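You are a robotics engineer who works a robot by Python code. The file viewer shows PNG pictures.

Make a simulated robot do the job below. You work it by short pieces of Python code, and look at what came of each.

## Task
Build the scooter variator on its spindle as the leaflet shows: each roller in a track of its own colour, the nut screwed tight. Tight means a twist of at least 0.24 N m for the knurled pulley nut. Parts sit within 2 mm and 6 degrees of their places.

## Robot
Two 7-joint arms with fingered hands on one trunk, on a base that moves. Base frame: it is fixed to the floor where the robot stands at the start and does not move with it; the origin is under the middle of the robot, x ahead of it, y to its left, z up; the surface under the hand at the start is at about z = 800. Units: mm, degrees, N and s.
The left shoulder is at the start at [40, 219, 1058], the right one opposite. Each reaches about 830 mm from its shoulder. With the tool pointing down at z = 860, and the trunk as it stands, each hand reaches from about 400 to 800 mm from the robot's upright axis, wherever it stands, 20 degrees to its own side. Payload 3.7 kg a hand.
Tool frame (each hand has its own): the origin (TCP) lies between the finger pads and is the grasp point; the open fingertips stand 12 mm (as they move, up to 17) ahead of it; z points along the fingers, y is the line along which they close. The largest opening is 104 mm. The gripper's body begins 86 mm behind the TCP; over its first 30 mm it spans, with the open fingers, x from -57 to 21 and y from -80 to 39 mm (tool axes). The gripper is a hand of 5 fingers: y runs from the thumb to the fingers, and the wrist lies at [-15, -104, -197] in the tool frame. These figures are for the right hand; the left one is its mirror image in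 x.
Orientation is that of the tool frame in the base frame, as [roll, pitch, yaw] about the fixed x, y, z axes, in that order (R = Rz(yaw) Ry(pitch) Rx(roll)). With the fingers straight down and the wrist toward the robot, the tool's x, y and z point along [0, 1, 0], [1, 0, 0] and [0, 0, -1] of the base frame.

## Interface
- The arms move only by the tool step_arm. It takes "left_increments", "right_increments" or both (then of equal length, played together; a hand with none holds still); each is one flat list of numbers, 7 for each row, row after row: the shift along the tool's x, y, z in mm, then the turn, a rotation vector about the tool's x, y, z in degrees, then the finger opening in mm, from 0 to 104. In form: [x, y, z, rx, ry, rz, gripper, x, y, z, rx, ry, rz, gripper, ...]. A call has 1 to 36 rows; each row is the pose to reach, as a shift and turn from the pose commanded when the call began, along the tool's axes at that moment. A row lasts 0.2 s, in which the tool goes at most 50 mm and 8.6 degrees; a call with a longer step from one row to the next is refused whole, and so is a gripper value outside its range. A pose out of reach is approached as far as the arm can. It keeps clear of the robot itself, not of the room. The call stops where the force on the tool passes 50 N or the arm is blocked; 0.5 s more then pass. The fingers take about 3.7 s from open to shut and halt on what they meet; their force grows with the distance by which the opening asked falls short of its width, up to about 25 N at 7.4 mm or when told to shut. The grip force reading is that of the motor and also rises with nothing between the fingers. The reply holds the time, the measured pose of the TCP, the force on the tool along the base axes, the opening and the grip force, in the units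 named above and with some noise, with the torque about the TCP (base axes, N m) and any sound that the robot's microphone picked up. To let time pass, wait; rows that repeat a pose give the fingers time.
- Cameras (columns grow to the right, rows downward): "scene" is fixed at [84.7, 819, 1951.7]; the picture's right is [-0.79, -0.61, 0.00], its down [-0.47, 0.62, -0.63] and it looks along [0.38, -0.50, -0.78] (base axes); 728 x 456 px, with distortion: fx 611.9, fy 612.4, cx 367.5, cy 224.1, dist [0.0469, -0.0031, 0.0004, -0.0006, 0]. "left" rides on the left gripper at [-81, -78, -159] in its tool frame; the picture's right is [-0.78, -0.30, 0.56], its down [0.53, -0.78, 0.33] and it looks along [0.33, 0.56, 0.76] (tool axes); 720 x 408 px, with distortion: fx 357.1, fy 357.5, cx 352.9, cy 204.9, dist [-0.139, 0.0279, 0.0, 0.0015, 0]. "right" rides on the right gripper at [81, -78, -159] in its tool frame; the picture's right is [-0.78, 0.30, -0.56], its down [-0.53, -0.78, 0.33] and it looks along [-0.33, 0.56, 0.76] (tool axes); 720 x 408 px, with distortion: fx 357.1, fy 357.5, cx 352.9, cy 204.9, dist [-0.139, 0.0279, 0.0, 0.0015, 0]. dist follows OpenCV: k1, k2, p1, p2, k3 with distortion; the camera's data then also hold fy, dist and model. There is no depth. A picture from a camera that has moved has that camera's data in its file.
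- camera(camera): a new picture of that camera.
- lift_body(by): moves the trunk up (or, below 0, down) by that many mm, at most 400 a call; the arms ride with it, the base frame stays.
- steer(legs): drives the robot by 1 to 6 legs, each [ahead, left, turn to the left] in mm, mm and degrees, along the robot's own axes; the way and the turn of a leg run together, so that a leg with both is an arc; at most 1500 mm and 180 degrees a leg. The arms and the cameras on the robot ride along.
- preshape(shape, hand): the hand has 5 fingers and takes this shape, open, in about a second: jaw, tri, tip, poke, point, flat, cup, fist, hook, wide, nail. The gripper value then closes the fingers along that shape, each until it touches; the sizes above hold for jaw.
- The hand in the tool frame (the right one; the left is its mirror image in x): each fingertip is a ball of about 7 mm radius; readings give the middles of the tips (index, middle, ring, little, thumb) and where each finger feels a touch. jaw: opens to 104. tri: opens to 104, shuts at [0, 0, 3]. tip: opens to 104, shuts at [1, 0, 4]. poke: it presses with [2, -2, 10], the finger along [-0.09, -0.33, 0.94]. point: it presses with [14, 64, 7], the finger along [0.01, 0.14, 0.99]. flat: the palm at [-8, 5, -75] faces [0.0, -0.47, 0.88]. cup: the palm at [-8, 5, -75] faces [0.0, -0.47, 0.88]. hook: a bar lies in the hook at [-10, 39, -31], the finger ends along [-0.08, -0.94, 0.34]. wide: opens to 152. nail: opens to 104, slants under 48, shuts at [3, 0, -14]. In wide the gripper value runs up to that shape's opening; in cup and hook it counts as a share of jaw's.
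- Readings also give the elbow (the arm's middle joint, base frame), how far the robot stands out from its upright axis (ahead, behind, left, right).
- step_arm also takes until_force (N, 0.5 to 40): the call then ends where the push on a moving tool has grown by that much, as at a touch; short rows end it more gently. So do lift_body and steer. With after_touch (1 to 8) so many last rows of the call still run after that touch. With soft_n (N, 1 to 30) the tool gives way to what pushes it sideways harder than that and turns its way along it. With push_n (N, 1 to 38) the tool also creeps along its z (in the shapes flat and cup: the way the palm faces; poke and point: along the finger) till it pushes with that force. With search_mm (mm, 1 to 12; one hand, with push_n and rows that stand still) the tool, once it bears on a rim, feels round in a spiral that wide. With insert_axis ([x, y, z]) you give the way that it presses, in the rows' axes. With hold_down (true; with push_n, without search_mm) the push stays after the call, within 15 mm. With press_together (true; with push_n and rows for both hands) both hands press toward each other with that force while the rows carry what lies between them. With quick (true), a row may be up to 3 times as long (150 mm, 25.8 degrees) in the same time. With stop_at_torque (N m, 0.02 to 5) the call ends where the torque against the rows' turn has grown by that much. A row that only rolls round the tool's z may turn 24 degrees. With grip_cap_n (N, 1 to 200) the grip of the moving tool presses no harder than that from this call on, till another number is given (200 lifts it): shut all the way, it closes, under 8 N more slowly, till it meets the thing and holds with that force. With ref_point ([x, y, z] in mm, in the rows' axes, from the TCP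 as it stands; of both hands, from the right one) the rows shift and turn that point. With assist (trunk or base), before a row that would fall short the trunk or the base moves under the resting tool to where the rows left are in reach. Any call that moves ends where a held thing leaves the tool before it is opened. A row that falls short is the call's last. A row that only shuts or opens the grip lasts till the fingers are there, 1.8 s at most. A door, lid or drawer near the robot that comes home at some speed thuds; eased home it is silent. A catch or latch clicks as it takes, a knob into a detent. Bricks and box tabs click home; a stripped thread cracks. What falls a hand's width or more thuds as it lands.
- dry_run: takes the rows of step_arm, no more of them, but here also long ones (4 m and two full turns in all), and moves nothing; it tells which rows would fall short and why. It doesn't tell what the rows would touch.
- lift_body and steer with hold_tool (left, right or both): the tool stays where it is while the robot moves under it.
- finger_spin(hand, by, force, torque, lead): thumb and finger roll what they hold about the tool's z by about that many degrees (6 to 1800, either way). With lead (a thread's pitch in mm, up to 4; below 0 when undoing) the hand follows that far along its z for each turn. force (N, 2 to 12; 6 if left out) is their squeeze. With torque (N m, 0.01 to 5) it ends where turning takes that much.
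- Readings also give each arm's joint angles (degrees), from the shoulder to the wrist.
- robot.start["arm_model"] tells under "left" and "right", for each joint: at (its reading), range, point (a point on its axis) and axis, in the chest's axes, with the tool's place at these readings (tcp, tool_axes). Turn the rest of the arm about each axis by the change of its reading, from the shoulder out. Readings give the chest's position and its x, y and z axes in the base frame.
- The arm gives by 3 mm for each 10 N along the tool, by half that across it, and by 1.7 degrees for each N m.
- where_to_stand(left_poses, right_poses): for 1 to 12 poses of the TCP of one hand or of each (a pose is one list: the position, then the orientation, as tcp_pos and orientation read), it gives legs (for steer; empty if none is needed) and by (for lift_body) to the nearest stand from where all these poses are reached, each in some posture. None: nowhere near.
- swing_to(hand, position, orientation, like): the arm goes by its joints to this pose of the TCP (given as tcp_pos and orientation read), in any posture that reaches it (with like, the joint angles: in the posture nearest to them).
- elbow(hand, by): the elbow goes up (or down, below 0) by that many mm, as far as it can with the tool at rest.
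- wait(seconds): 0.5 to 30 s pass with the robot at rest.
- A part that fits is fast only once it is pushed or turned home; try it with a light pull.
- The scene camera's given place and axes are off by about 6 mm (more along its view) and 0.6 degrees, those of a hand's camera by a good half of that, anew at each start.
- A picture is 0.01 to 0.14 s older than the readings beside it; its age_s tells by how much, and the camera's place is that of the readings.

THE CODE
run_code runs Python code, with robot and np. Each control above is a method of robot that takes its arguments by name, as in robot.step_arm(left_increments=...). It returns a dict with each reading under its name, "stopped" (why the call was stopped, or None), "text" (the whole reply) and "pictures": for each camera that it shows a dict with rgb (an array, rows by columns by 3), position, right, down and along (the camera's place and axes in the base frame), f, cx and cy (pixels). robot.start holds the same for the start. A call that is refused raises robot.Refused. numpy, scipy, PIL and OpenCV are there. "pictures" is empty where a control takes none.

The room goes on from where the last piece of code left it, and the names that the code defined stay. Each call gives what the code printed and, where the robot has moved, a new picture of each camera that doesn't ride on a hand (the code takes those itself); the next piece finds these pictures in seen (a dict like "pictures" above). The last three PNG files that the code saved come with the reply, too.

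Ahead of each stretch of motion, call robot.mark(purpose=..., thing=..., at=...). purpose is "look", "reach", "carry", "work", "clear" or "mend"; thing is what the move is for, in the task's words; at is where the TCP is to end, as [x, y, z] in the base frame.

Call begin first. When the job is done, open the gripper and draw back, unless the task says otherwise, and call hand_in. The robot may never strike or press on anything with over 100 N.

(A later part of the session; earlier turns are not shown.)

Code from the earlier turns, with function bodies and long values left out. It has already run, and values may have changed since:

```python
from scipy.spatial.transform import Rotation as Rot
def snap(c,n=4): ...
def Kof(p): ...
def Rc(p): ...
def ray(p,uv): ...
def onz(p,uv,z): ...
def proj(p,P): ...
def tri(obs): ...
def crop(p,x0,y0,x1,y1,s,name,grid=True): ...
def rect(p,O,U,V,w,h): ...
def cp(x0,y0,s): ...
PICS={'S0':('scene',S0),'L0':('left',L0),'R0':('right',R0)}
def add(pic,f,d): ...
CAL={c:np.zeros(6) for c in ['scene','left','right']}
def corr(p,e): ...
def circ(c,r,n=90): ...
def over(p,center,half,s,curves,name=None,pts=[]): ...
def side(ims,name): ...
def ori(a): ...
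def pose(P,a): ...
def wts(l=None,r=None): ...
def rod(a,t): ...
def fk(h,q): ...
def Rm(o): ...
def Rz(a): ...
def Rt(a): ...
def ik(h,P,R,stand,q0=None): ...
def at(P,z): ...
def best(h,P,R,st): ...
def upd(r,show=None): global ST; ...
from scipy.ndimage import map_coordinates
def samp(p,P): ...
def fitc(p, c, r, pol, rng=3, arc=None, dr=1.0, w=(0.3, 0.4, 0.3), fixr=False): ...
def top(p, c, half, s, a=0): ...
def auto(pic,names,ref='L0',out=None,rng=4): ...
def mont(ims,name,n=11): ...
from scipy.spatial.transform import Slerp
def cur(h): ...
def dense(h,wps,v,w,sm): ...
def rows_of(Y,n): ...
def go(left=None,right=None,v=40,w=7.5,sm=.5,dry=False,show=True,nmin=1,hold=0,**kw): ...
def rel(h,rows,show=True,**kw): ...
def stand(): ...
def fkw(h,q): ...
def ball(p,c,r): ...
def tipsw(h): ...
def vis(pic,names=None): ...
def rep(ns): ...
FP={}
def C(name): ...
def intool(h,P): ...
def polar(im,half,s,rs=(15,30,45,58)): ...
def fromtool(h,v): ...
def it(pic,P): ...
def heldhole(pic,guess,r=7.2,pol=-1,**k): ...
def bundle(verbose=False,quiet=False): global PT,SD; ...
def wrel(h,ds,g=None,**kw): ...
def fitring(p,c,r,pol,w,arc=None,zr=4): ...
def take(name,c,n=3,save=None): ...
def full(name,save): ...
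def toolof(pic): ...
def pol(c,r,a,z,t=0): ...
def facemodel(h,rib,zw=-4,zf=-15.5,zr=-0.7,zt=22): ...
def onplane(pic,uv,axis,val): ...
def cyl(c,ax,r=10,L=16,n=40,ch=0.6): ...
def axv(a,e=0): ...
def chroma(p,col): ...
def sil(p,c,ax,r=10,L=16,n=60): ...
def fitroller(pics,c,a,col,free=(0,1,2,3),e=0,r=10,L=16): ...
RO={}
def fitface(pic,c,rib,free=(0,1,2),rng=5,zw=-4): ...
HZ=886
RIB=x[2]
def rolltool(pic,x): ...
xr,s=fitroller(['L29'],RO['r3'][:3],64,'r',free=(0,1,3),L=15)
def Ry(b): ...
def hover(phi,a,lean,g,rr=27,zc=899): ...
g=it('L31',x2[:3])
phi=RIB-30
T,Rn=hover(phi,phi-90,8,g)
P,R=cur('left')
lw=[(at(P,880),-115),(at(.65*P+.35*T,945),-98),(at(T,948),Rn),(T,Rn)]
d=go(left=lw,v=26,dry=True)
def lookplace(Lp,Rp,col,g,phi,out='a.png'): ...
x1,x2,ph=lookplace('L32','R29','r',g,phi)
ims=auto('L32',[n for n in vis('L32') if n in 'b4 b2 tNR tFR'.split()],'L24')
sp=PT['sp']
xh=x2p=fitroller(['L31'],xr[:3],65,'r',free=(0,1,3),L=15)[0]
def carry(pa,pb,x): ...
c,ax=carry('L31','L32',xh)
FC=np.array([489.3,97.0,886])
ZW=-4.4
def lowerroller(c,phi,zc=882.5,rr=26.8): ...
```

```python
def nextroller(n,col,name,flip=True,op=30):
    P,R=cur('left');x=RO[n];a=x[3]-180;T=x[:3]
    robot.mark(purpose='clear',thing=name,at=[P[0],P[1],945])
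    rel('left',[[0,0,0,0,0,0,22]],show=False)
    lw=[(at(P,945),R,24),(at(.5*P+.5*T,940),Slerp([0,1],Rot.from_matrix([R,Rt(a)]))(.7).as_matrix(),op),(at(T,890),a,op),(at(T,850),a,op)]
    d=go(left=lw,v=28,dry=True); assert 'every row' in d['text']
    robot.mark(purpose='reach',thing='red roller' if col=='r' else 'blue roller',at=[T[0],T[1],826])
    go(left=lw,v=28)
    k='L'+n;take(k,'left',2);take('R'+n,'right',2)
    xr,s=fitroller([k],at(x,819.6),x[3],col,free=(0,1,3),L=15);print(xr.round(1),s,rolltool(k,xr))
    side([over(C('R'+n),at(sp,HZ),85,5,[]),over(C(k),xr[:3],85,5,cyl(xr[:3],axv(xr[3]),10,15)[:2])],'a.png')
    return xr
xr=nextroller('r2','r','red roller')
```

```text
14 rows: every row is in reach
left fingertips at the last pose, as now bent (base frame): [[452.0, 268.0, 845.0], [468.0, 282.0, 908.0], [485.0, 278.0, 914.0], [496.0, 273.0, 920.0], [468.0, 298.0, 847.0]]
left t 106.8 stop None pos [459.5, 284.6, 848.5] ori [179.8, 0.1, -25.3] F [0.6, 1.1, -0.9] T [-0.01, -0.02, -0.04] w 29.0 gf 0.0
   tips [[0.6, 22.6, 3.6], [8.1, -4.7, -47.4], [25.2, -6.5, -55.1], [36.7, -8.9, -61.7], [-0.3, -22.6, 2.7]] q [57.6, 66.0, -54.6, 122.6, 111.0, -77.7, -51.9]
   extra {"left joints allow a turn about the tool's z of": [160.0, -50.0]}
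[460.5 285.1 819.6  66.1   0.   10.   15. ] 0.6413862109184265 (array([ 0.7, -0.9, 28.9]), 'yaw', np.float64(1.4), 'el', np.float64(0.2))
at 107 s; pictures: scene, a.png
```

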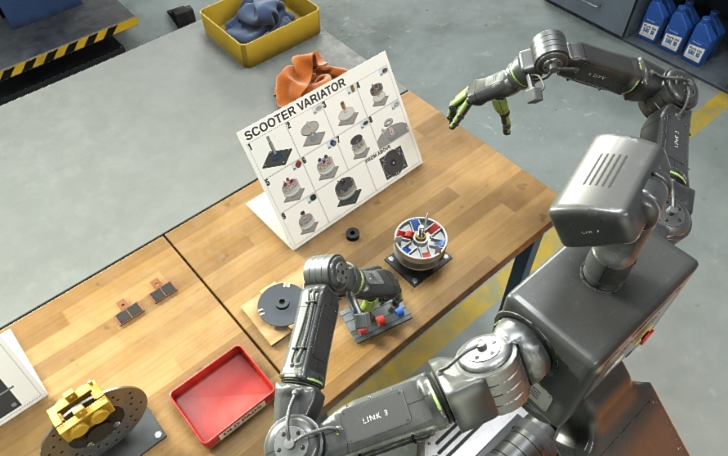

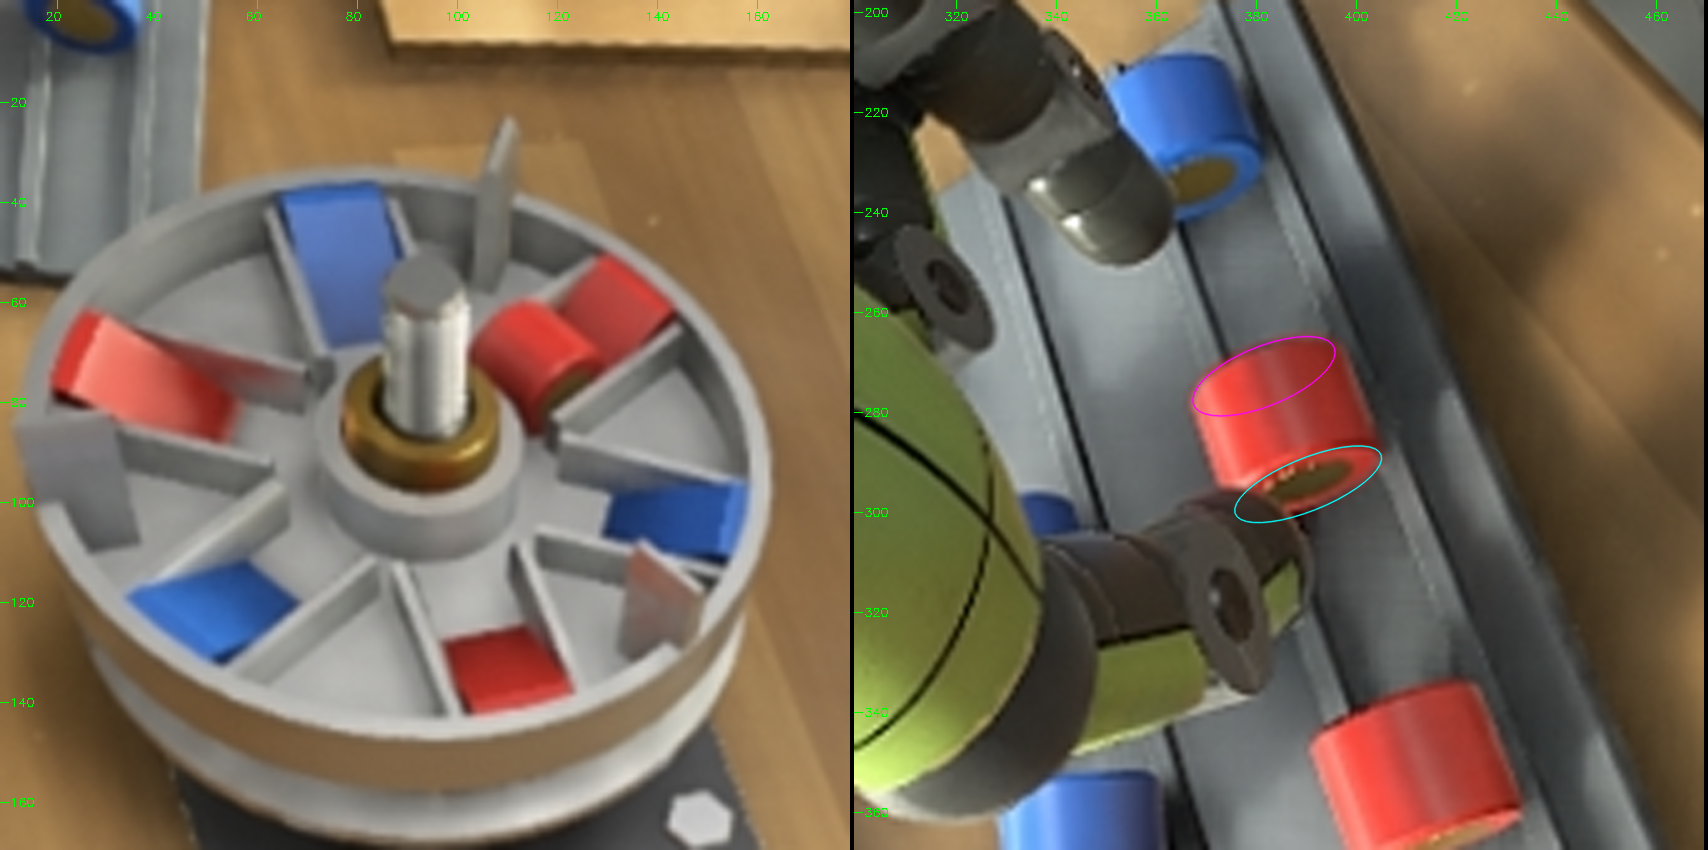

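```python
def pickroller(n,xr,col,gx=0,gz=7.2,op=25,gy=0.6,a=None):
    k='L'+n;P,R=cur('left');a=np.degrees(np.arctan2(R[1,1],R[0,1])) if a is None else a
    T=xr[:3]-Rt(a)@[gx,gy,gz]
    go(left=[(T+[0,0,14],a,op),(T,a,op)],v=12)
    take(k+'a','left',1); x2,s=fitroller([k+'a'],xr[:3],xr[3],col,free=(0,1),L=15);print(x2.round(1),s,rolltool(k+'a',x2))
    assert np.linalg.norm(x2[:2]-xr[:2])<4 and s>.2
    r=rel('left',[[0,0,0,0,0,0,6]],grip_cap_n=8)
    take(k+'b','left',2); x2,s=fitroller([k+'b'],xr[:3],a+180,col,free=(0,1),L=15);print(x2.round(1),s,rolltool(k+'b',x2))
    over(C(k+'b'),x2[:3],45,6,cyl(x2[:3],axv(x2[3]),10,15)[:2],'c.png')
    assert r['left_touch'][0] and r['left_touch'][4] and 10<r['left_width']<17
    return x2
def carryroller(n,xh,col,phi,a,lean=8):
    g=it('L'+n+'b',xh[:3]);Rn=Rt(a)@Ry(lean);T=pol(FC,26.8,phi,901)-Rn@g;P,R=cur('left')
    lw=[(at(P,880),R),(at(.65*P+.35*T,947),Slerp([0,1],Rot.from_matrix([R,Rn]))(.4).as_matrix()),(at(T,950),Rn),(T,Rn)]
    d=go(left=lw+[(T-[0,0,18],Rn)],v=28,dry=True); assert 'every row' in d['text']
    robot.mark(purpose='carry',thing='red roller' if col=='r' else 'blue roller',at=[T[0],T[1],890])
    go(left=lw,v=28)
    return lookhover(n,xh,phi)
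def lookhover(n,xh,phi):
    Lp,Rp='L'+n+'c','R'+n+'c';take(Lp,'left',2);take(Rp,'right',2);res={}
    for k in (Lp,Rp):
        x,s=fitface(k,FC,RIB,rng=3,zw=ZW);res[k]=x;print(k,'face',x.round(1),round(s,2))
        FP[k]=np.r_[Rc(PICS[k][1])@np.r_[FC[:2]-x[:2],0],0,0,0]
    c,ax=carry('L'+n+'b',Lp,xh);ph=phi+res[Lp][2]-RIB;print('roller',c.round(1),'r,t',(Rz(-ph)@(c-FC)).round(1),(ax@Rz(ph)).round(3))
    side([over(C(k),c-[0,0,8],hf,s_,cyl(c,ax,10,15)[:2]+[circ(sp,5)]+facemodel(FC,res[k][2],zw=ZW,zt=19)[4:16]) for k,hf,s_ in((Lp,75,6),(Rp,56,8))],'a.png')
    return c,ph
xh=pickroller('r2',xr,'r',gx=-2.3,gz=7.4)
c,ph=carryroller('r2',xh,'r',RIB+90,RIB-180)
```

```text
left t 110.6 stop None pos [461.8, 283.7, 826.4] ori [179.8, 0.0, -25.3] F [0.3, 0.6, 0.7] T [-0.01, 0.04, 0.01] w 26.3 gf 0.0
   tips [[-0.1, 19.0, 3.9], [9.2, -3.9, -46.7], [24.7, -7.0, -56.2], [36.1, -8.1, -60.8], [-0.2, -19.5, 2.7]] q [56.1, 65.8, -57.1, 121.4, 108.9, -75.4, -54.3]
   extra {"left joints allow a turn about the tool's z of": [160.0, -60.0]}
[459.7 284.7 819.6  66.1   0.   10.   15. ] 0.6700325012207031 (array([-2.3, -0. ,  6.8]), 'yaw', np.float64(1.4), 'el', np.float64(0.2))
left t 112.4 stop None pos [461.7, 283.7, 826.5] ori [179.8, 0.0, -25.3] F [-0.5, 0.3, -0.2] T [0.02, 0.04, -0.02] w 12.4 gf 8.1
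   tips [[-1.0, 11.2, 4.2], [7.9, -2.9, -51.6], [25.1, -7.2, -61.4], [36.0, -7.5, -66.6], [0.4, -13.6, 3.7]] q [56.1, 65.8, -57.1, 121.5, 108.9, -75.3, -54.2]
   extra {'left_mean force': [0.04, -0.17, 0.02], 'left_touch': [[-1.1, 7.3, 3.8], None, None, None, [0.3, -7.9, 3.0]], 'right_mean force': [0.15, 0.13, -0.05], "left joints allow a turn about the tool's z of": [160.0, -60.0]}
[460.2 285.4 819.6  64.7   0.   10.   15. ] 0.539917528629303 (array([-2.1, -0.9,  6.9]), 'yaw', np.float64(0.0), 'el', np.float64(0.2))
c.png crop 327 228 6
13 rows: every row is in reach
left fingertips at the last pose, as now bent (base frame): [[462.0, 105.0, 886.0], [472.0, 115.0, 948.0], [485.0, 107.0, 957.0], [494.0, 101.0, 965.0], [479.0, 123.0, 887.0]]
left t 116.1 stop None pos [470.4, 111.9, 908.1] ori [-179.7, -7.9, -41.4] F [-0.6, -0.1, -0.9] T [-0.01, 0.0, -0.02] w 11.8 gf 8.2
   tips [[-1.0, 11.2, 4.2], [8.4, -1.8, -58.1], [25.2, -4.7, -65.2], [36.5, -5.3, -69.8], [0.4, -13.6, 3.7]] q [74.4, 31.9, -60.9, 109.8, 104.7, -82.3, -45.8]
   extra {'left_touch': [[-1.2, 6.5, 4.3], None, None, None, [-0.9, -8.4, 2.9]], "left joints allow a turn about the tool's z of": [150.0, -180.0]}
Lr2c face [487.7  98.2  49.5] 0.69
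Rr2c face [489.8  96.7  50.3] 0.69
roller [470.5 112.2 900. ] r,t [24.1  0.7 14. ] [-0.013 -1.     0.008]
at 117 s; pictures: scene, c.png, a.png
```

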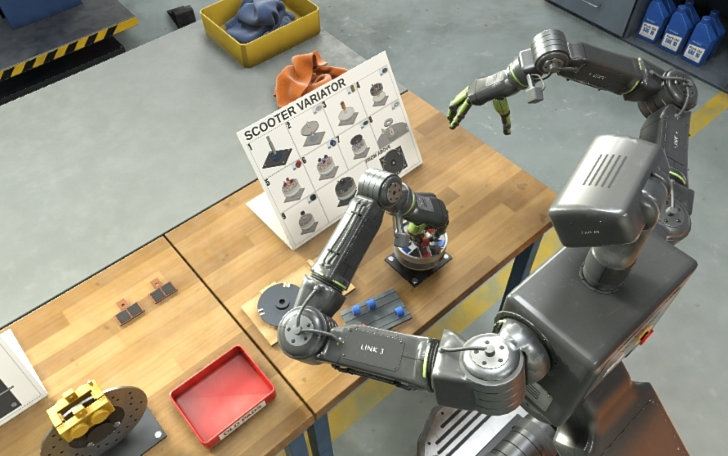

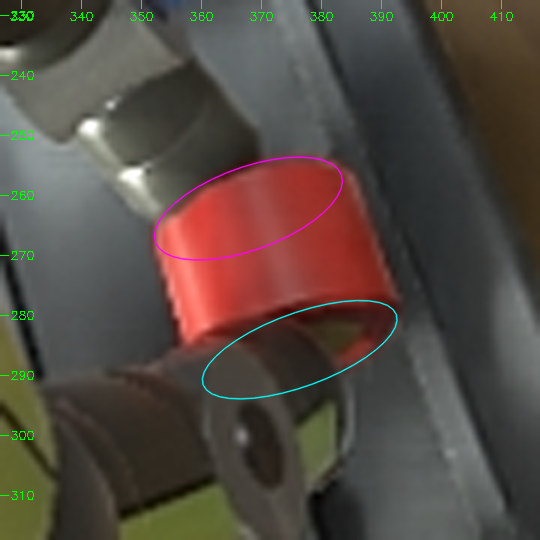

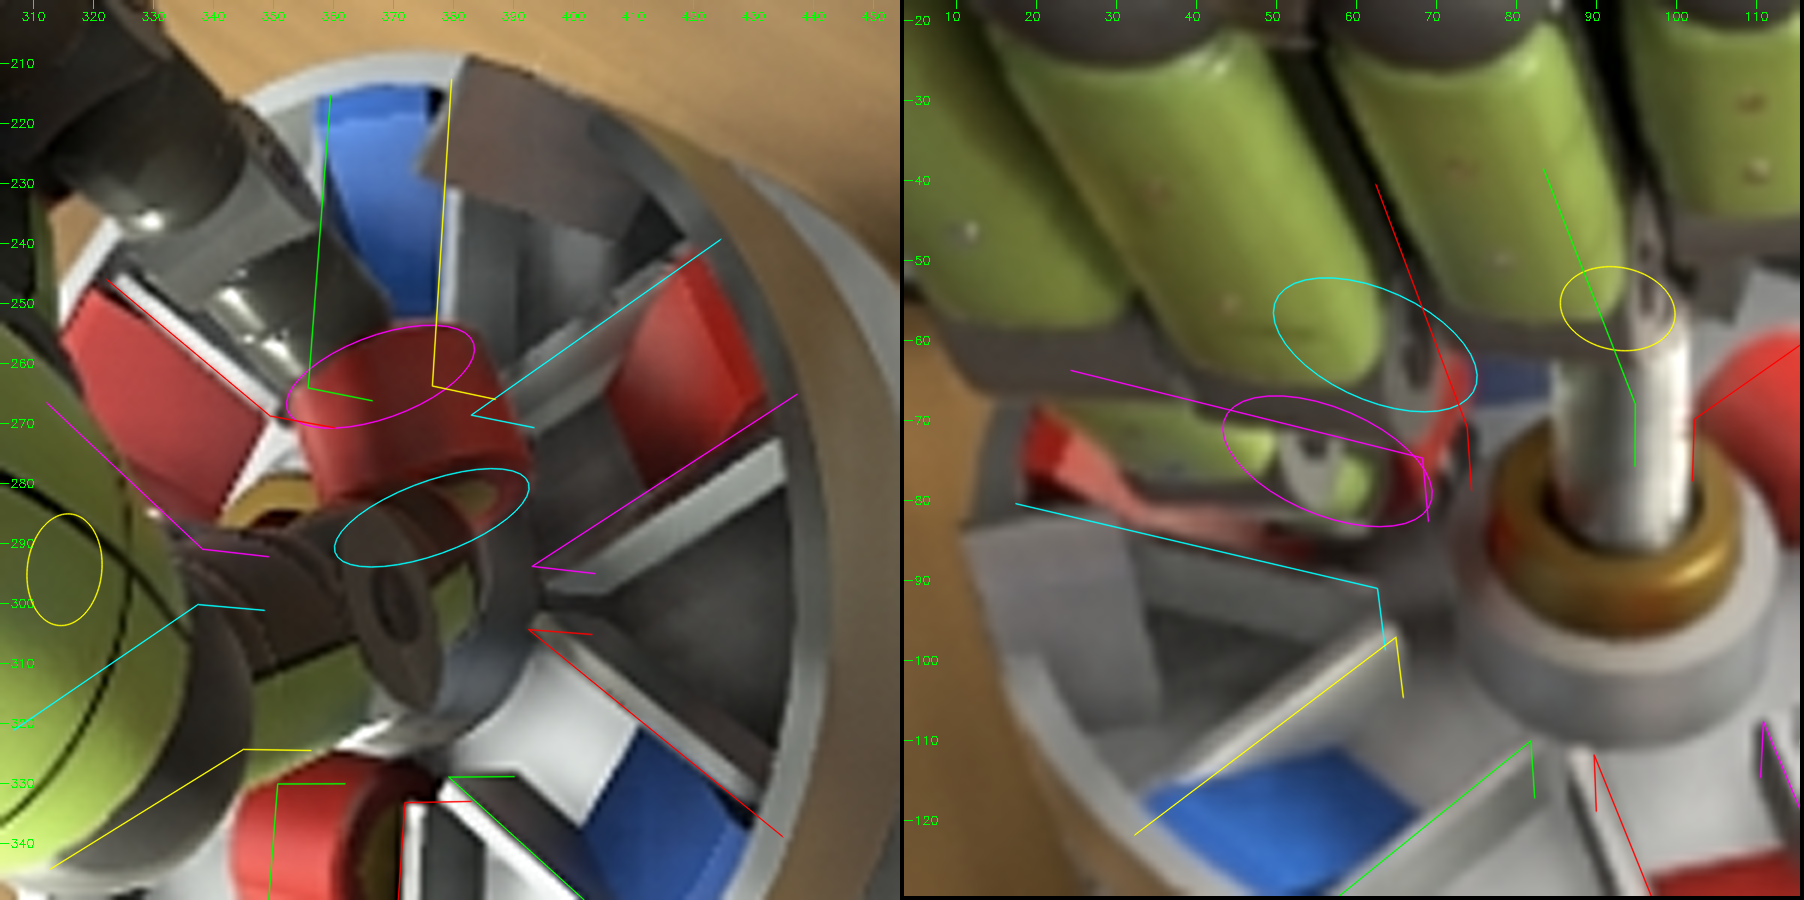

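```python
def lookdown(n,phi):
    Lp,Rp='L'+n+'d','R'+n+'d';take(Lp,'left',1);take(Rp,'right',1)
    side([over(C(k),pol(FC,27,phi,885),hf,s_,[]) for k,hf,s_ in((Lp,75,5),(Rp,62,6))],'b.png')
r=lowerroller(c,ph,zc=883);lookdown('r2',ph)
```

```text
move [ -1.6   2.3 -17. ]
left t 120.1 stop None pos [468.4, 113.6, 890.9] ori [-179.7, -7.9, -41.4] F [0.2, 0.5, 1.2] T [0.0, 0.01, -0.01] w 11.8 gf 8.0
   tips [[-1.0, 11.2, 4.2], [8.4, -1.8, -58.1], [25.2, -4.7, -65.2], [36.5, -5.3, -69.8], [-1.1, -14.0, 2.6]] q [72.9, 33.2, -62.7, 111.0, 103.6, -80.3, -47.0]
   extra {'left_touch': [[-1.1, 6.7, 3.5], None, None, None, [-0.8, -7.6, 3.0]], "left joints allow a turn about the tool's z of": [150.0, -180.0]}
at 121 s; pictures: scene, b.png
```

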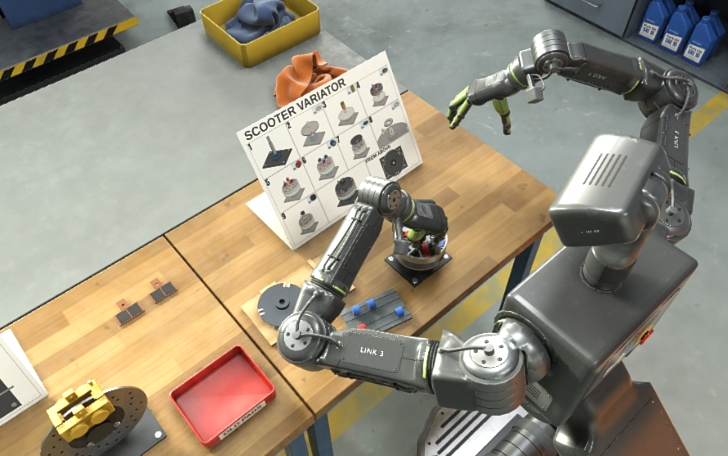

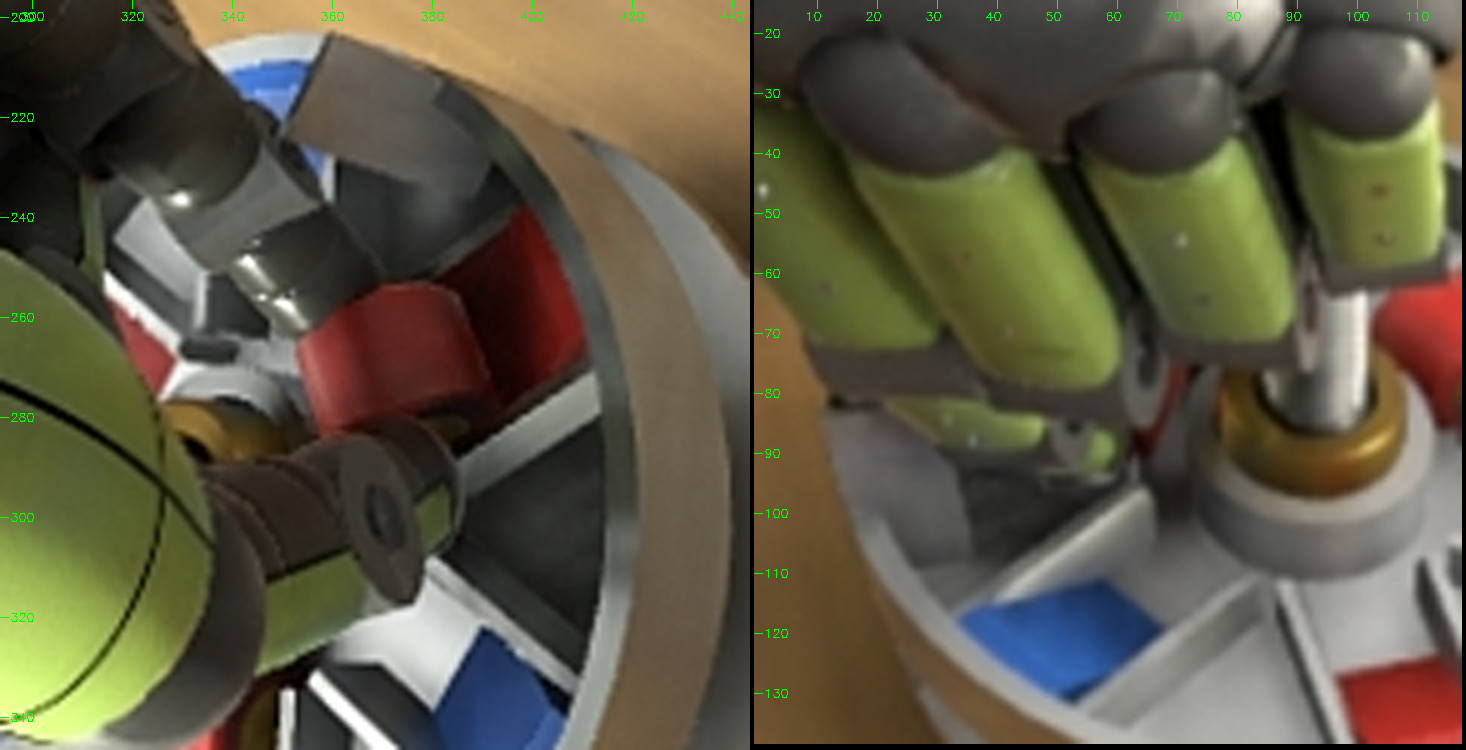

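```python
xr=nextroller('r1','r','red roller')
print(fitface('Rr1',FC,RIB,rng=4,zw=ZW))
```

```text
14 rows: every row is in reach
left fingertips at the last pose, as now bent (base frame): [[471.0, 309.0, 846.0], [489.0, 325.0, 898.0], [504.0, 321.0, 908.0], [516.0, 316.0, 913.0], [487.0, 342.0, 847.0]]
left t 125.6 stop None pos [479.2, 325.2, 849.6] ori [179.9, 0.0, -26.3] F [0.4, -0.4, -0.4] T [0.03, 0.01, -0.02] w 29.5 gf 0.1
   tips [[0.5, 22.5, 4.3], [9.1, -4.1, -47.7], [24.9, -7.0, -56.9], [35.9, -7.9, -62.0], [0.1, -21.7, 2.4]] q [56.5, 70.6, -53.0, 117.3, 115.4, -81.1, -61.8]
   extra {"left joints allow a turn about the tool's z of": [150.0, -70.0]}
[480.4 324.9 819.6  65.5   0.   10.   15. ] 0.6916544437408447 (array([ 1.3, -0.3, 30. ]), 'yaw', np.float64(1.8), 'el', np.float64(0.1))
(array([487.62990253,  96.60543831,  49.68014463]), np.float64(0.9529030919075012))
at 126 s; pictures: scene, a.png
```

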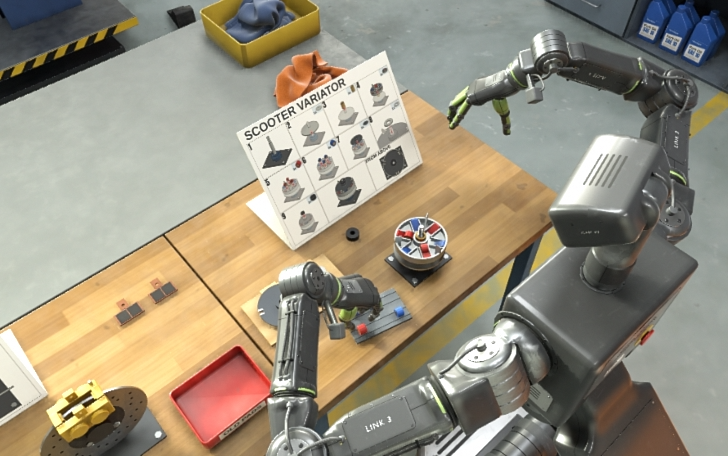

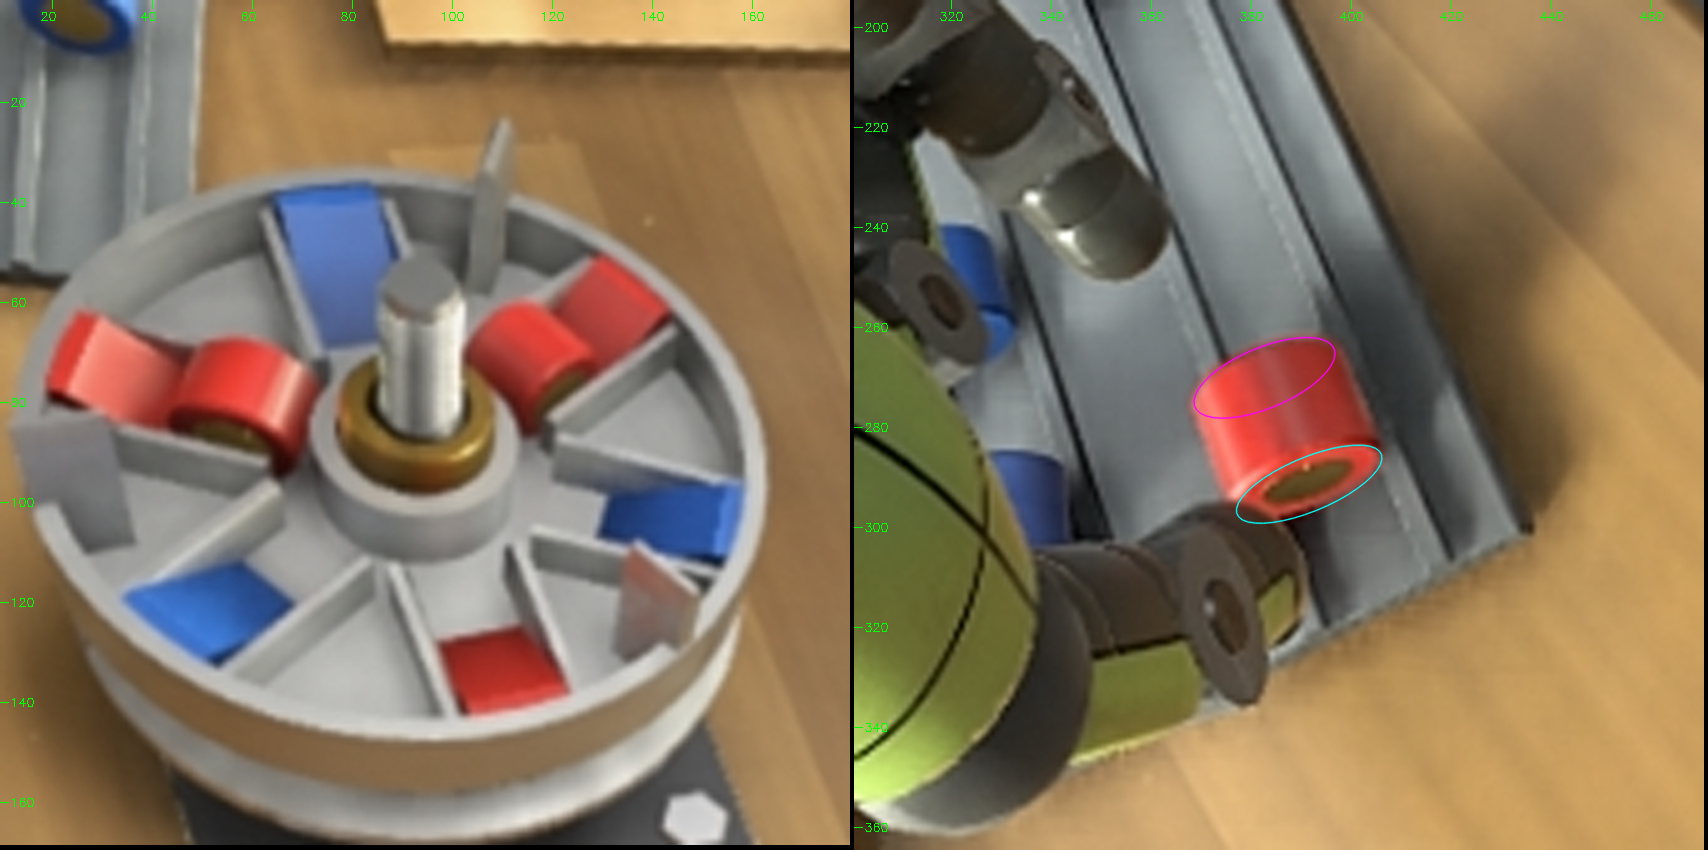

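```python
RIB=49.6
xh=pickroller('r1',xr,'r',gx=-2.3,gz=7.4)
c,ph=carryroller('r1',xh,'r',RIB+210,RIB-60)
```

```text
left t 129.5 stop None pos [482.0, 325.2, 828.3] ori [179.8, 0.0, -26.3] F [-0.1, 0.2, 0.5] T [-0.02, 0.03, -0.02] w 21.8 gf 0.1
   tips [[-1.2, 12.2, 3.0], [9.0, -4.0, -51.3], [25.3, -6.9, -58.9], [35.8, -7.3, -64.7], [-1.1, -13.2, 1.9]] q [54.1, 69.9, -54.1, 116.2, 113.2, -79.2, -63.9]
   extra {'left_touch': [[-1.4, 7.1, 2.7], None, None, None, [-0.9, -6.8, 3.5]], "left joints allow a turn about the tool's z of": [150.0, -70.0]}
[480.1 326.3 819.6  65.5   0.   10.   15. ] 0.6425679922103882 (array([-2.2, -0.2,  8.7]), 'yaw', np.float64(1.8), 'el', np.float64(0.2))
left t 131.1 stop None pos [482.0, 325.2, 828.4] ori [179.8, 0.0, -26.3] F [-0.1, 0.2, -0.3] T [-0.02, -0.01, 0.0] w 10.3 gf 7.3
   tips [[-1.0, 11.0, 4.0], [8.5, -3.6, -53.3], [25.0, -7.4, -61.5], [36.8, -6.8, -67.6], [-0.3, -14.0, 3.3]] q [54.1, 69.9, -54.1, 116.2, 113.2, -79.2, -63.9]
   extra {'left_mean force': [0.09, -0.06, -0.35], 'left_touch': [[-1.0, 6.2, 3.1], None, None, None, [-0.3, -7.4, 2.6]], 'right_mean force': [-0.05, 0.08, 0.28], "left joints allow a turn about the tool's z of": [150.0, -70.0]}
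[480.9 328.  819.6  63.7   0.   10.   15. ] 0.557373583316803 (array([-2.2, -2. ,  8.8]), 'yaw', np.float64(0.0), 'el', np.float64(0.2))
c.png crop 328 229 6
20 rows: every row is in reach
left fingertips at the last pose, as now bent (base frame): [[499.0, 68.0, 886.0], [484.0, 71.0, 948.0], [485.0, 87.0, 957.0], [487.0, 98.0, 965.0], [474.0, 73.0, 887.0]]
left t 136.9 stop None pos [488.8, 70.3, 908.5] ori [179.9, -8.2, 79.5] F [-0.8, 0.3, 0.6] T [-0.01, -0.01, 0.0] w 9.8 gf 7.9
   tips [[-1.0, 11.0, 4.0], [8.2, -3.6, -58.4], [24.6, -5.9, -64.9], [37.4, -4.6, -69.7], [-0.2, -13.8, 3.5]] q [105.0, 10.6, -93.7, 116.6, 69.0, -100.0, 102.6]
   extra {'left_touch': [[-1.6, 6.0, 3.7], None, None, None, [-1.4, -7.8, 3.5]], "left joints allow a turn about the tool's z of": [240.0, -100.0]}
Lr1c face [488.1  96.4  49.3] 0.75
Rr1c face [489.2  96.7  49.9] 0.61
roller [486.   68.5 899.3] r,t [28.6  2.1 13.3] [ 0.004 -1.     0.001]
at 138 s; pictures: scene, c.png, a.png
```

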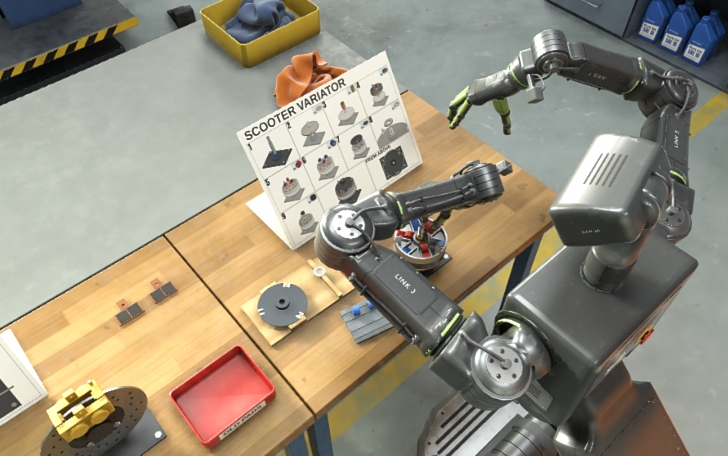

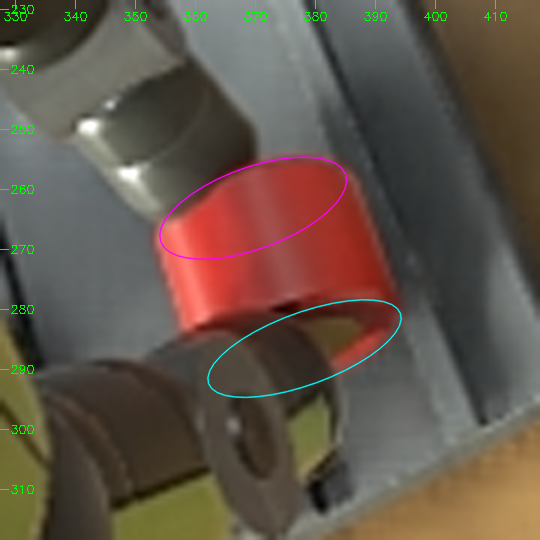

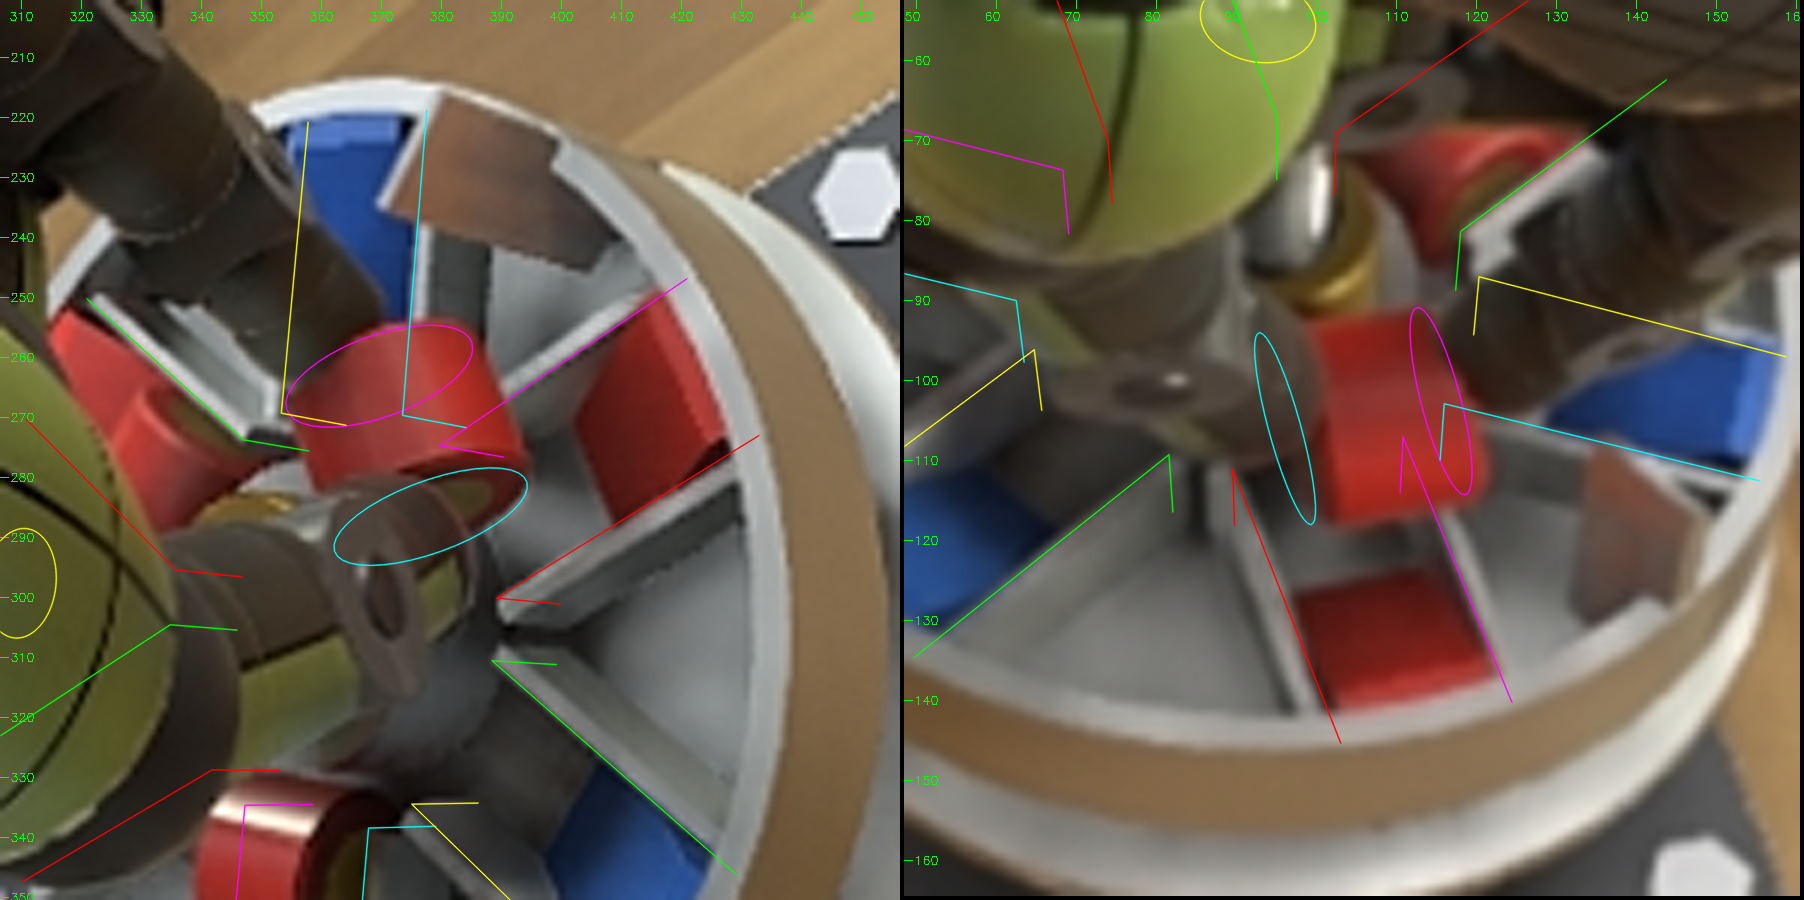

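```python
def along(n,xh,col,ph,s=None):
    Lp,Rp='L'+n+'c','R'+n+'c';c,ax=carry('L'+n+'b',Lp,xh);d=c-C(Lp)['position'];d/=np.linalg.norm(d);p=C(Rp);g=chroma(p,col)
    def sc(s):
        Q,N=sil(p,c+s*d,ax,10,15,120);m=lambda q:map_coordinates(g,[q[:,1],q[:,0]],order=1,mode='nearest');return np.mean(m(Q-N)-m(Q+N))
    if s is None:
        ss=np.arange(-6,6.1,.25);v=[sc(s) for s in ss];s=ss[np.argmax(v)];print('s',s,round(max(v),2))
    c=c+s*d;print('roller',c.round(1),'r,t',(Rz(-ph)@(c-FC)).round(1))
    side([over(C(k),c-[0,0,8],hf,s_,cyl(c,ax,10,15)[:2]+[circ(sp,5)]+facemodel(FC,RIB,zw=ZW,zt=19)[4:16]) for k,hf,s_ in((Lp,75,6),(Rp,56,8))],'a.png')
    return c
c=along('r1',xh,'r',ph)
```

```text
s 6.0 0.34
roller [488.8  71.1 894.7] r,t [25.5  4.3  8.7]
at 138 s; pictures: a.png
```

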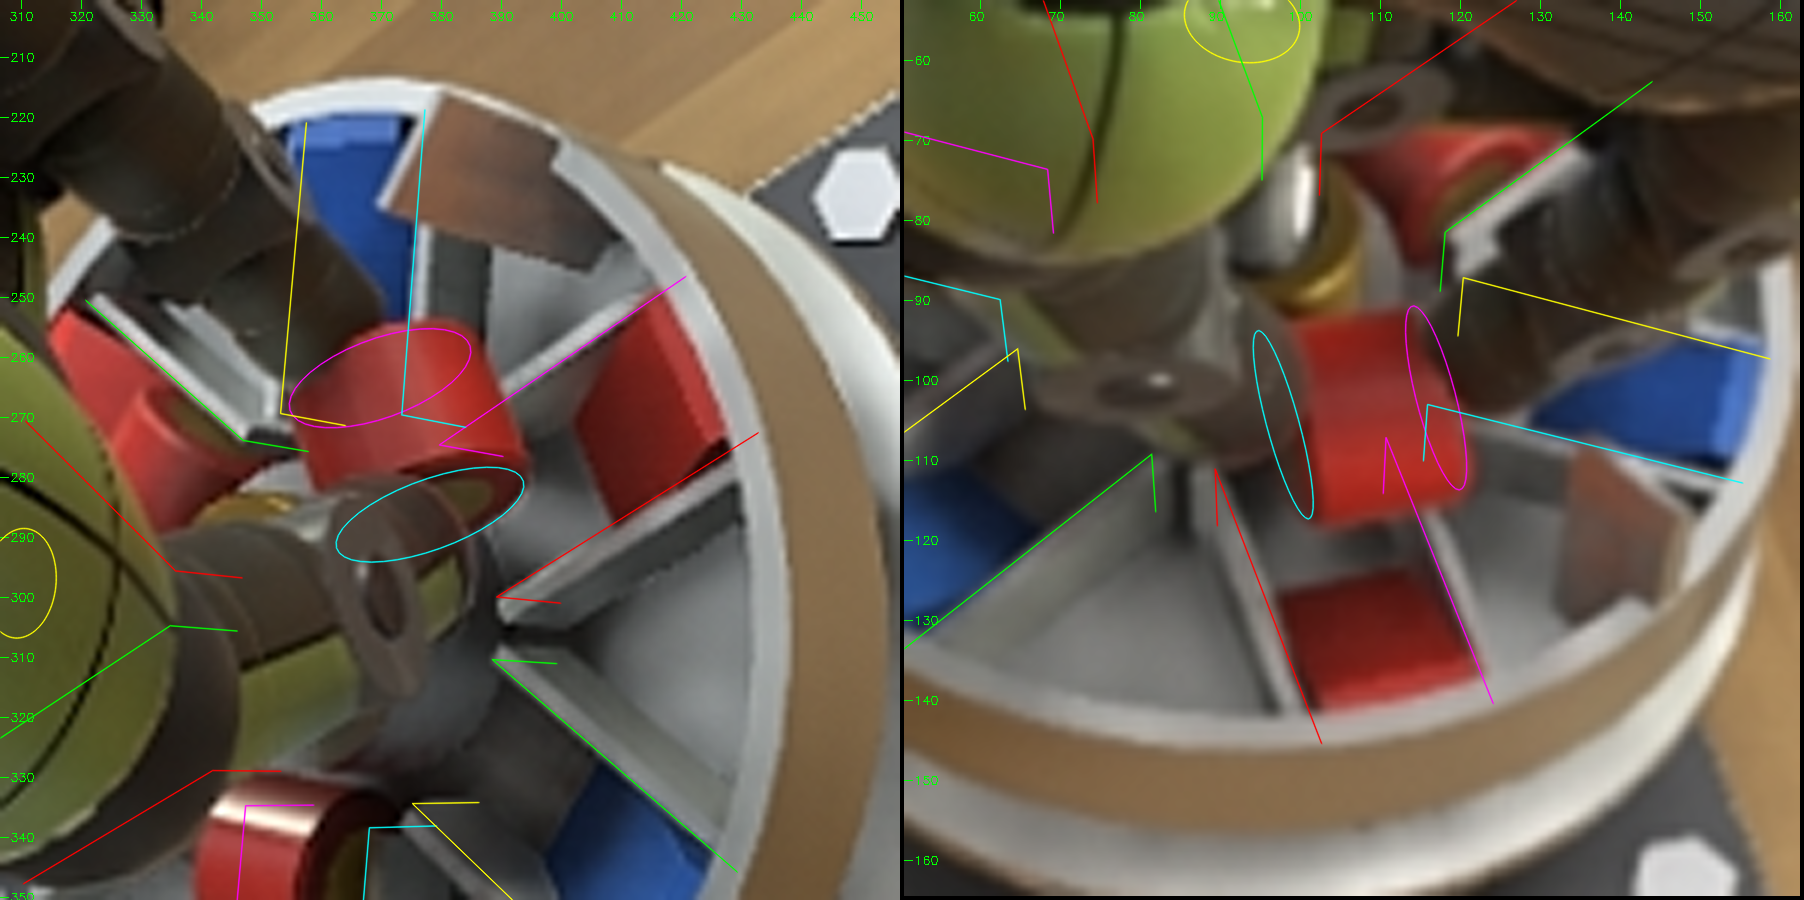

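```python
c=pol(FC,28.6,ph,899.3,3.4)
r=lowerroller(c,ph,zc=882.7);lookdown('r1',ph)
```

```text
move [ -3.    2.4 -16.6]
left t 141.0 stop None pos [485.1, 72.0, 892.2] ori [179.9, -8.2, 79.5] F [-0.1, 0.4, 1.0] T [0.0, 0.0, 0.02] w 9.6 gf 8.4
   tips [[-1.0, 11.0, 4.0], [8.2, -3.6, -58.4], [24.6, -5.9, -64.9], [37.4, -4.6, -69.7], [0.3, -14.0, 2.5]] q [103.4, 10.6, -95.2, 117.8, 67.1, -99.7, 104.1]
   extra {'left_touch': [[-0.9, 6.8, 4.2], None, None, None, [-0.1, -7.8, 2.9]], "left joints allow a turn about the tool's z of": [250.0, -90.0]}
at 141 s; pictures: scene, b.png
```

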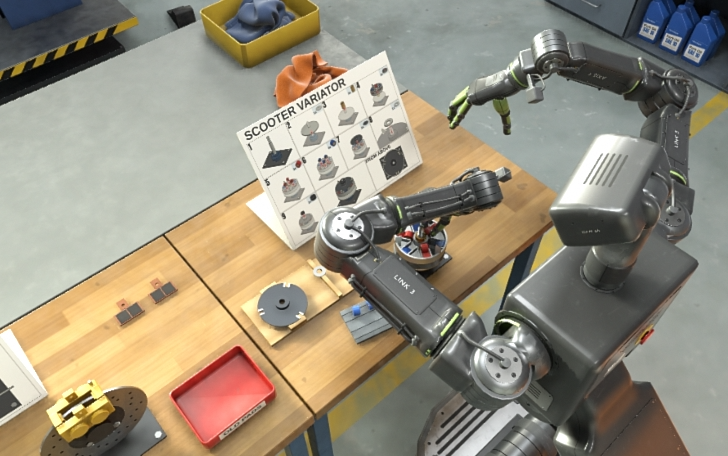

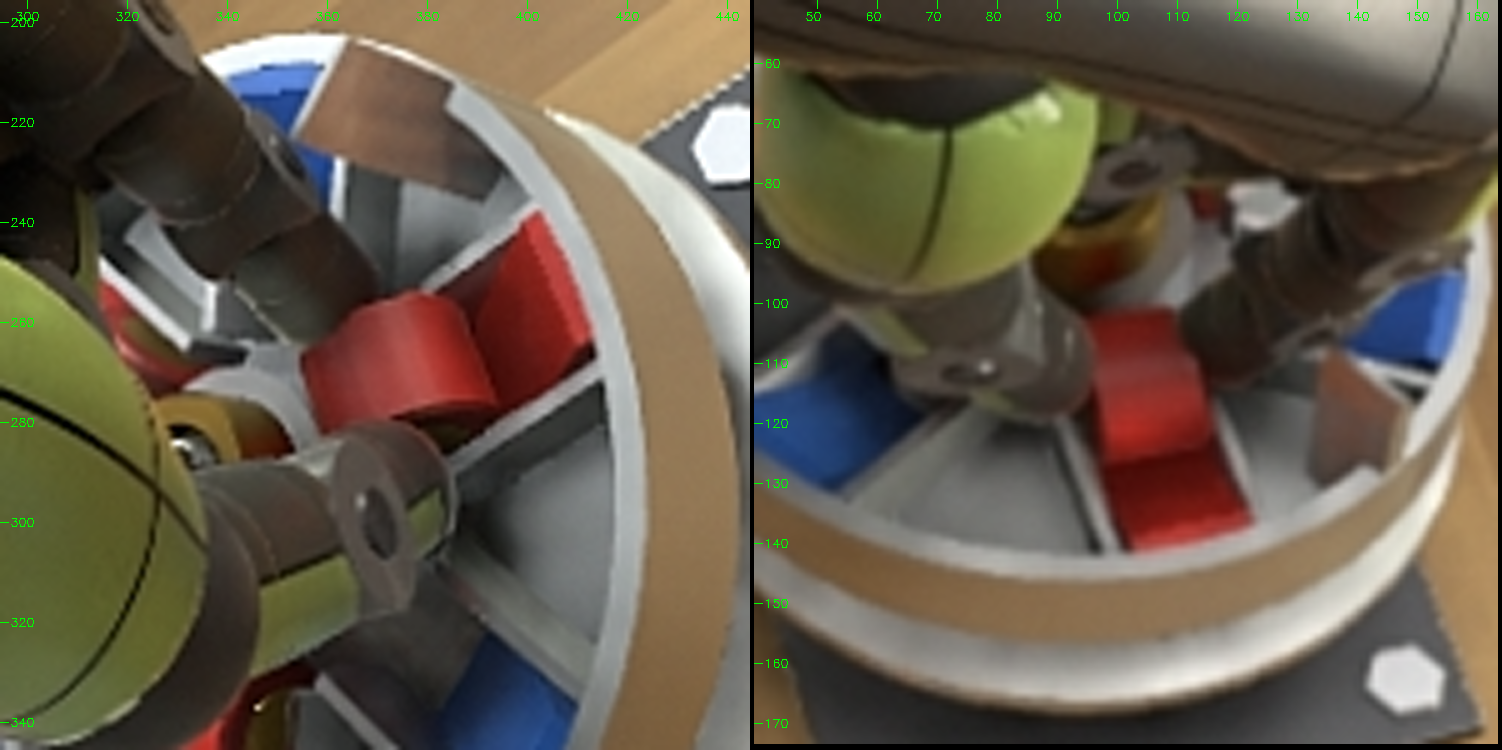

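```python
def rows_of(Y,n):
    s=np.linspace(0,len(Y)-1,n+1)[1:]; X=np.stack([np.interp(s,np.arange(len(Y)),Y[:,i]) for i in range(7)],1)
    g=Y[0,6];fin=X[-1,6]
    for i in range(n):
        v=X[i,6]
        if abs(v-g)>=3.9 or i==n-1: g=fin if abs(v-fin)<4 else round(v,1)
        X[i,6]=g
    return X
xr=nextroller('b2','b','red roller',op=28)
print(fitface('Rb2',FC,RIB,rng=4,zw=ZW))
```

```text
20 rows: every row is in reach
left fingertips at the last pose, as now bent (base frame): [[489.0, 248.0, 845.0], [507.0, 264.0, 899.0], [523.0, 258.0, 906.0], [534.0, 255.0, 912.0], [508.0, 281.0, 846.0]]
left t 148.2 stop None pos [498.4, 265.3, 850.3] ori [-179.9, 0.0, -30.1] F [-0.4, -0.3, 0.2] T [0.03, 0.0, 0.0] w 25.6 gf 0.0
   tips [[-0.6, 20.5, 3.6], [8.2, -2.8, -46.5], [25.1, -7.2, -55.5], [35.9, -8.4, -62.4], [-0.2, -21.2, 2.6]] q [79.5, 60.6, -79.0, 111.9, 117.8, -74.2, -61.1]
   extra {"left joints allow a turn about the tool's z of": [140.0, -90.0]}
[501.  265.3 819.6  68.1   0.   10.   15. ] 0.5290302634239197 (array([ 2.2, -1.3, 30.7]), 'yaw', np.float64(8.2), 'el', np.float64(-0.1))
(array([489.05709884,  98.45266133,  49.73414481]), np.float64(0.9597036242485046))
at 149 s; pictures: scene, a.png
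```

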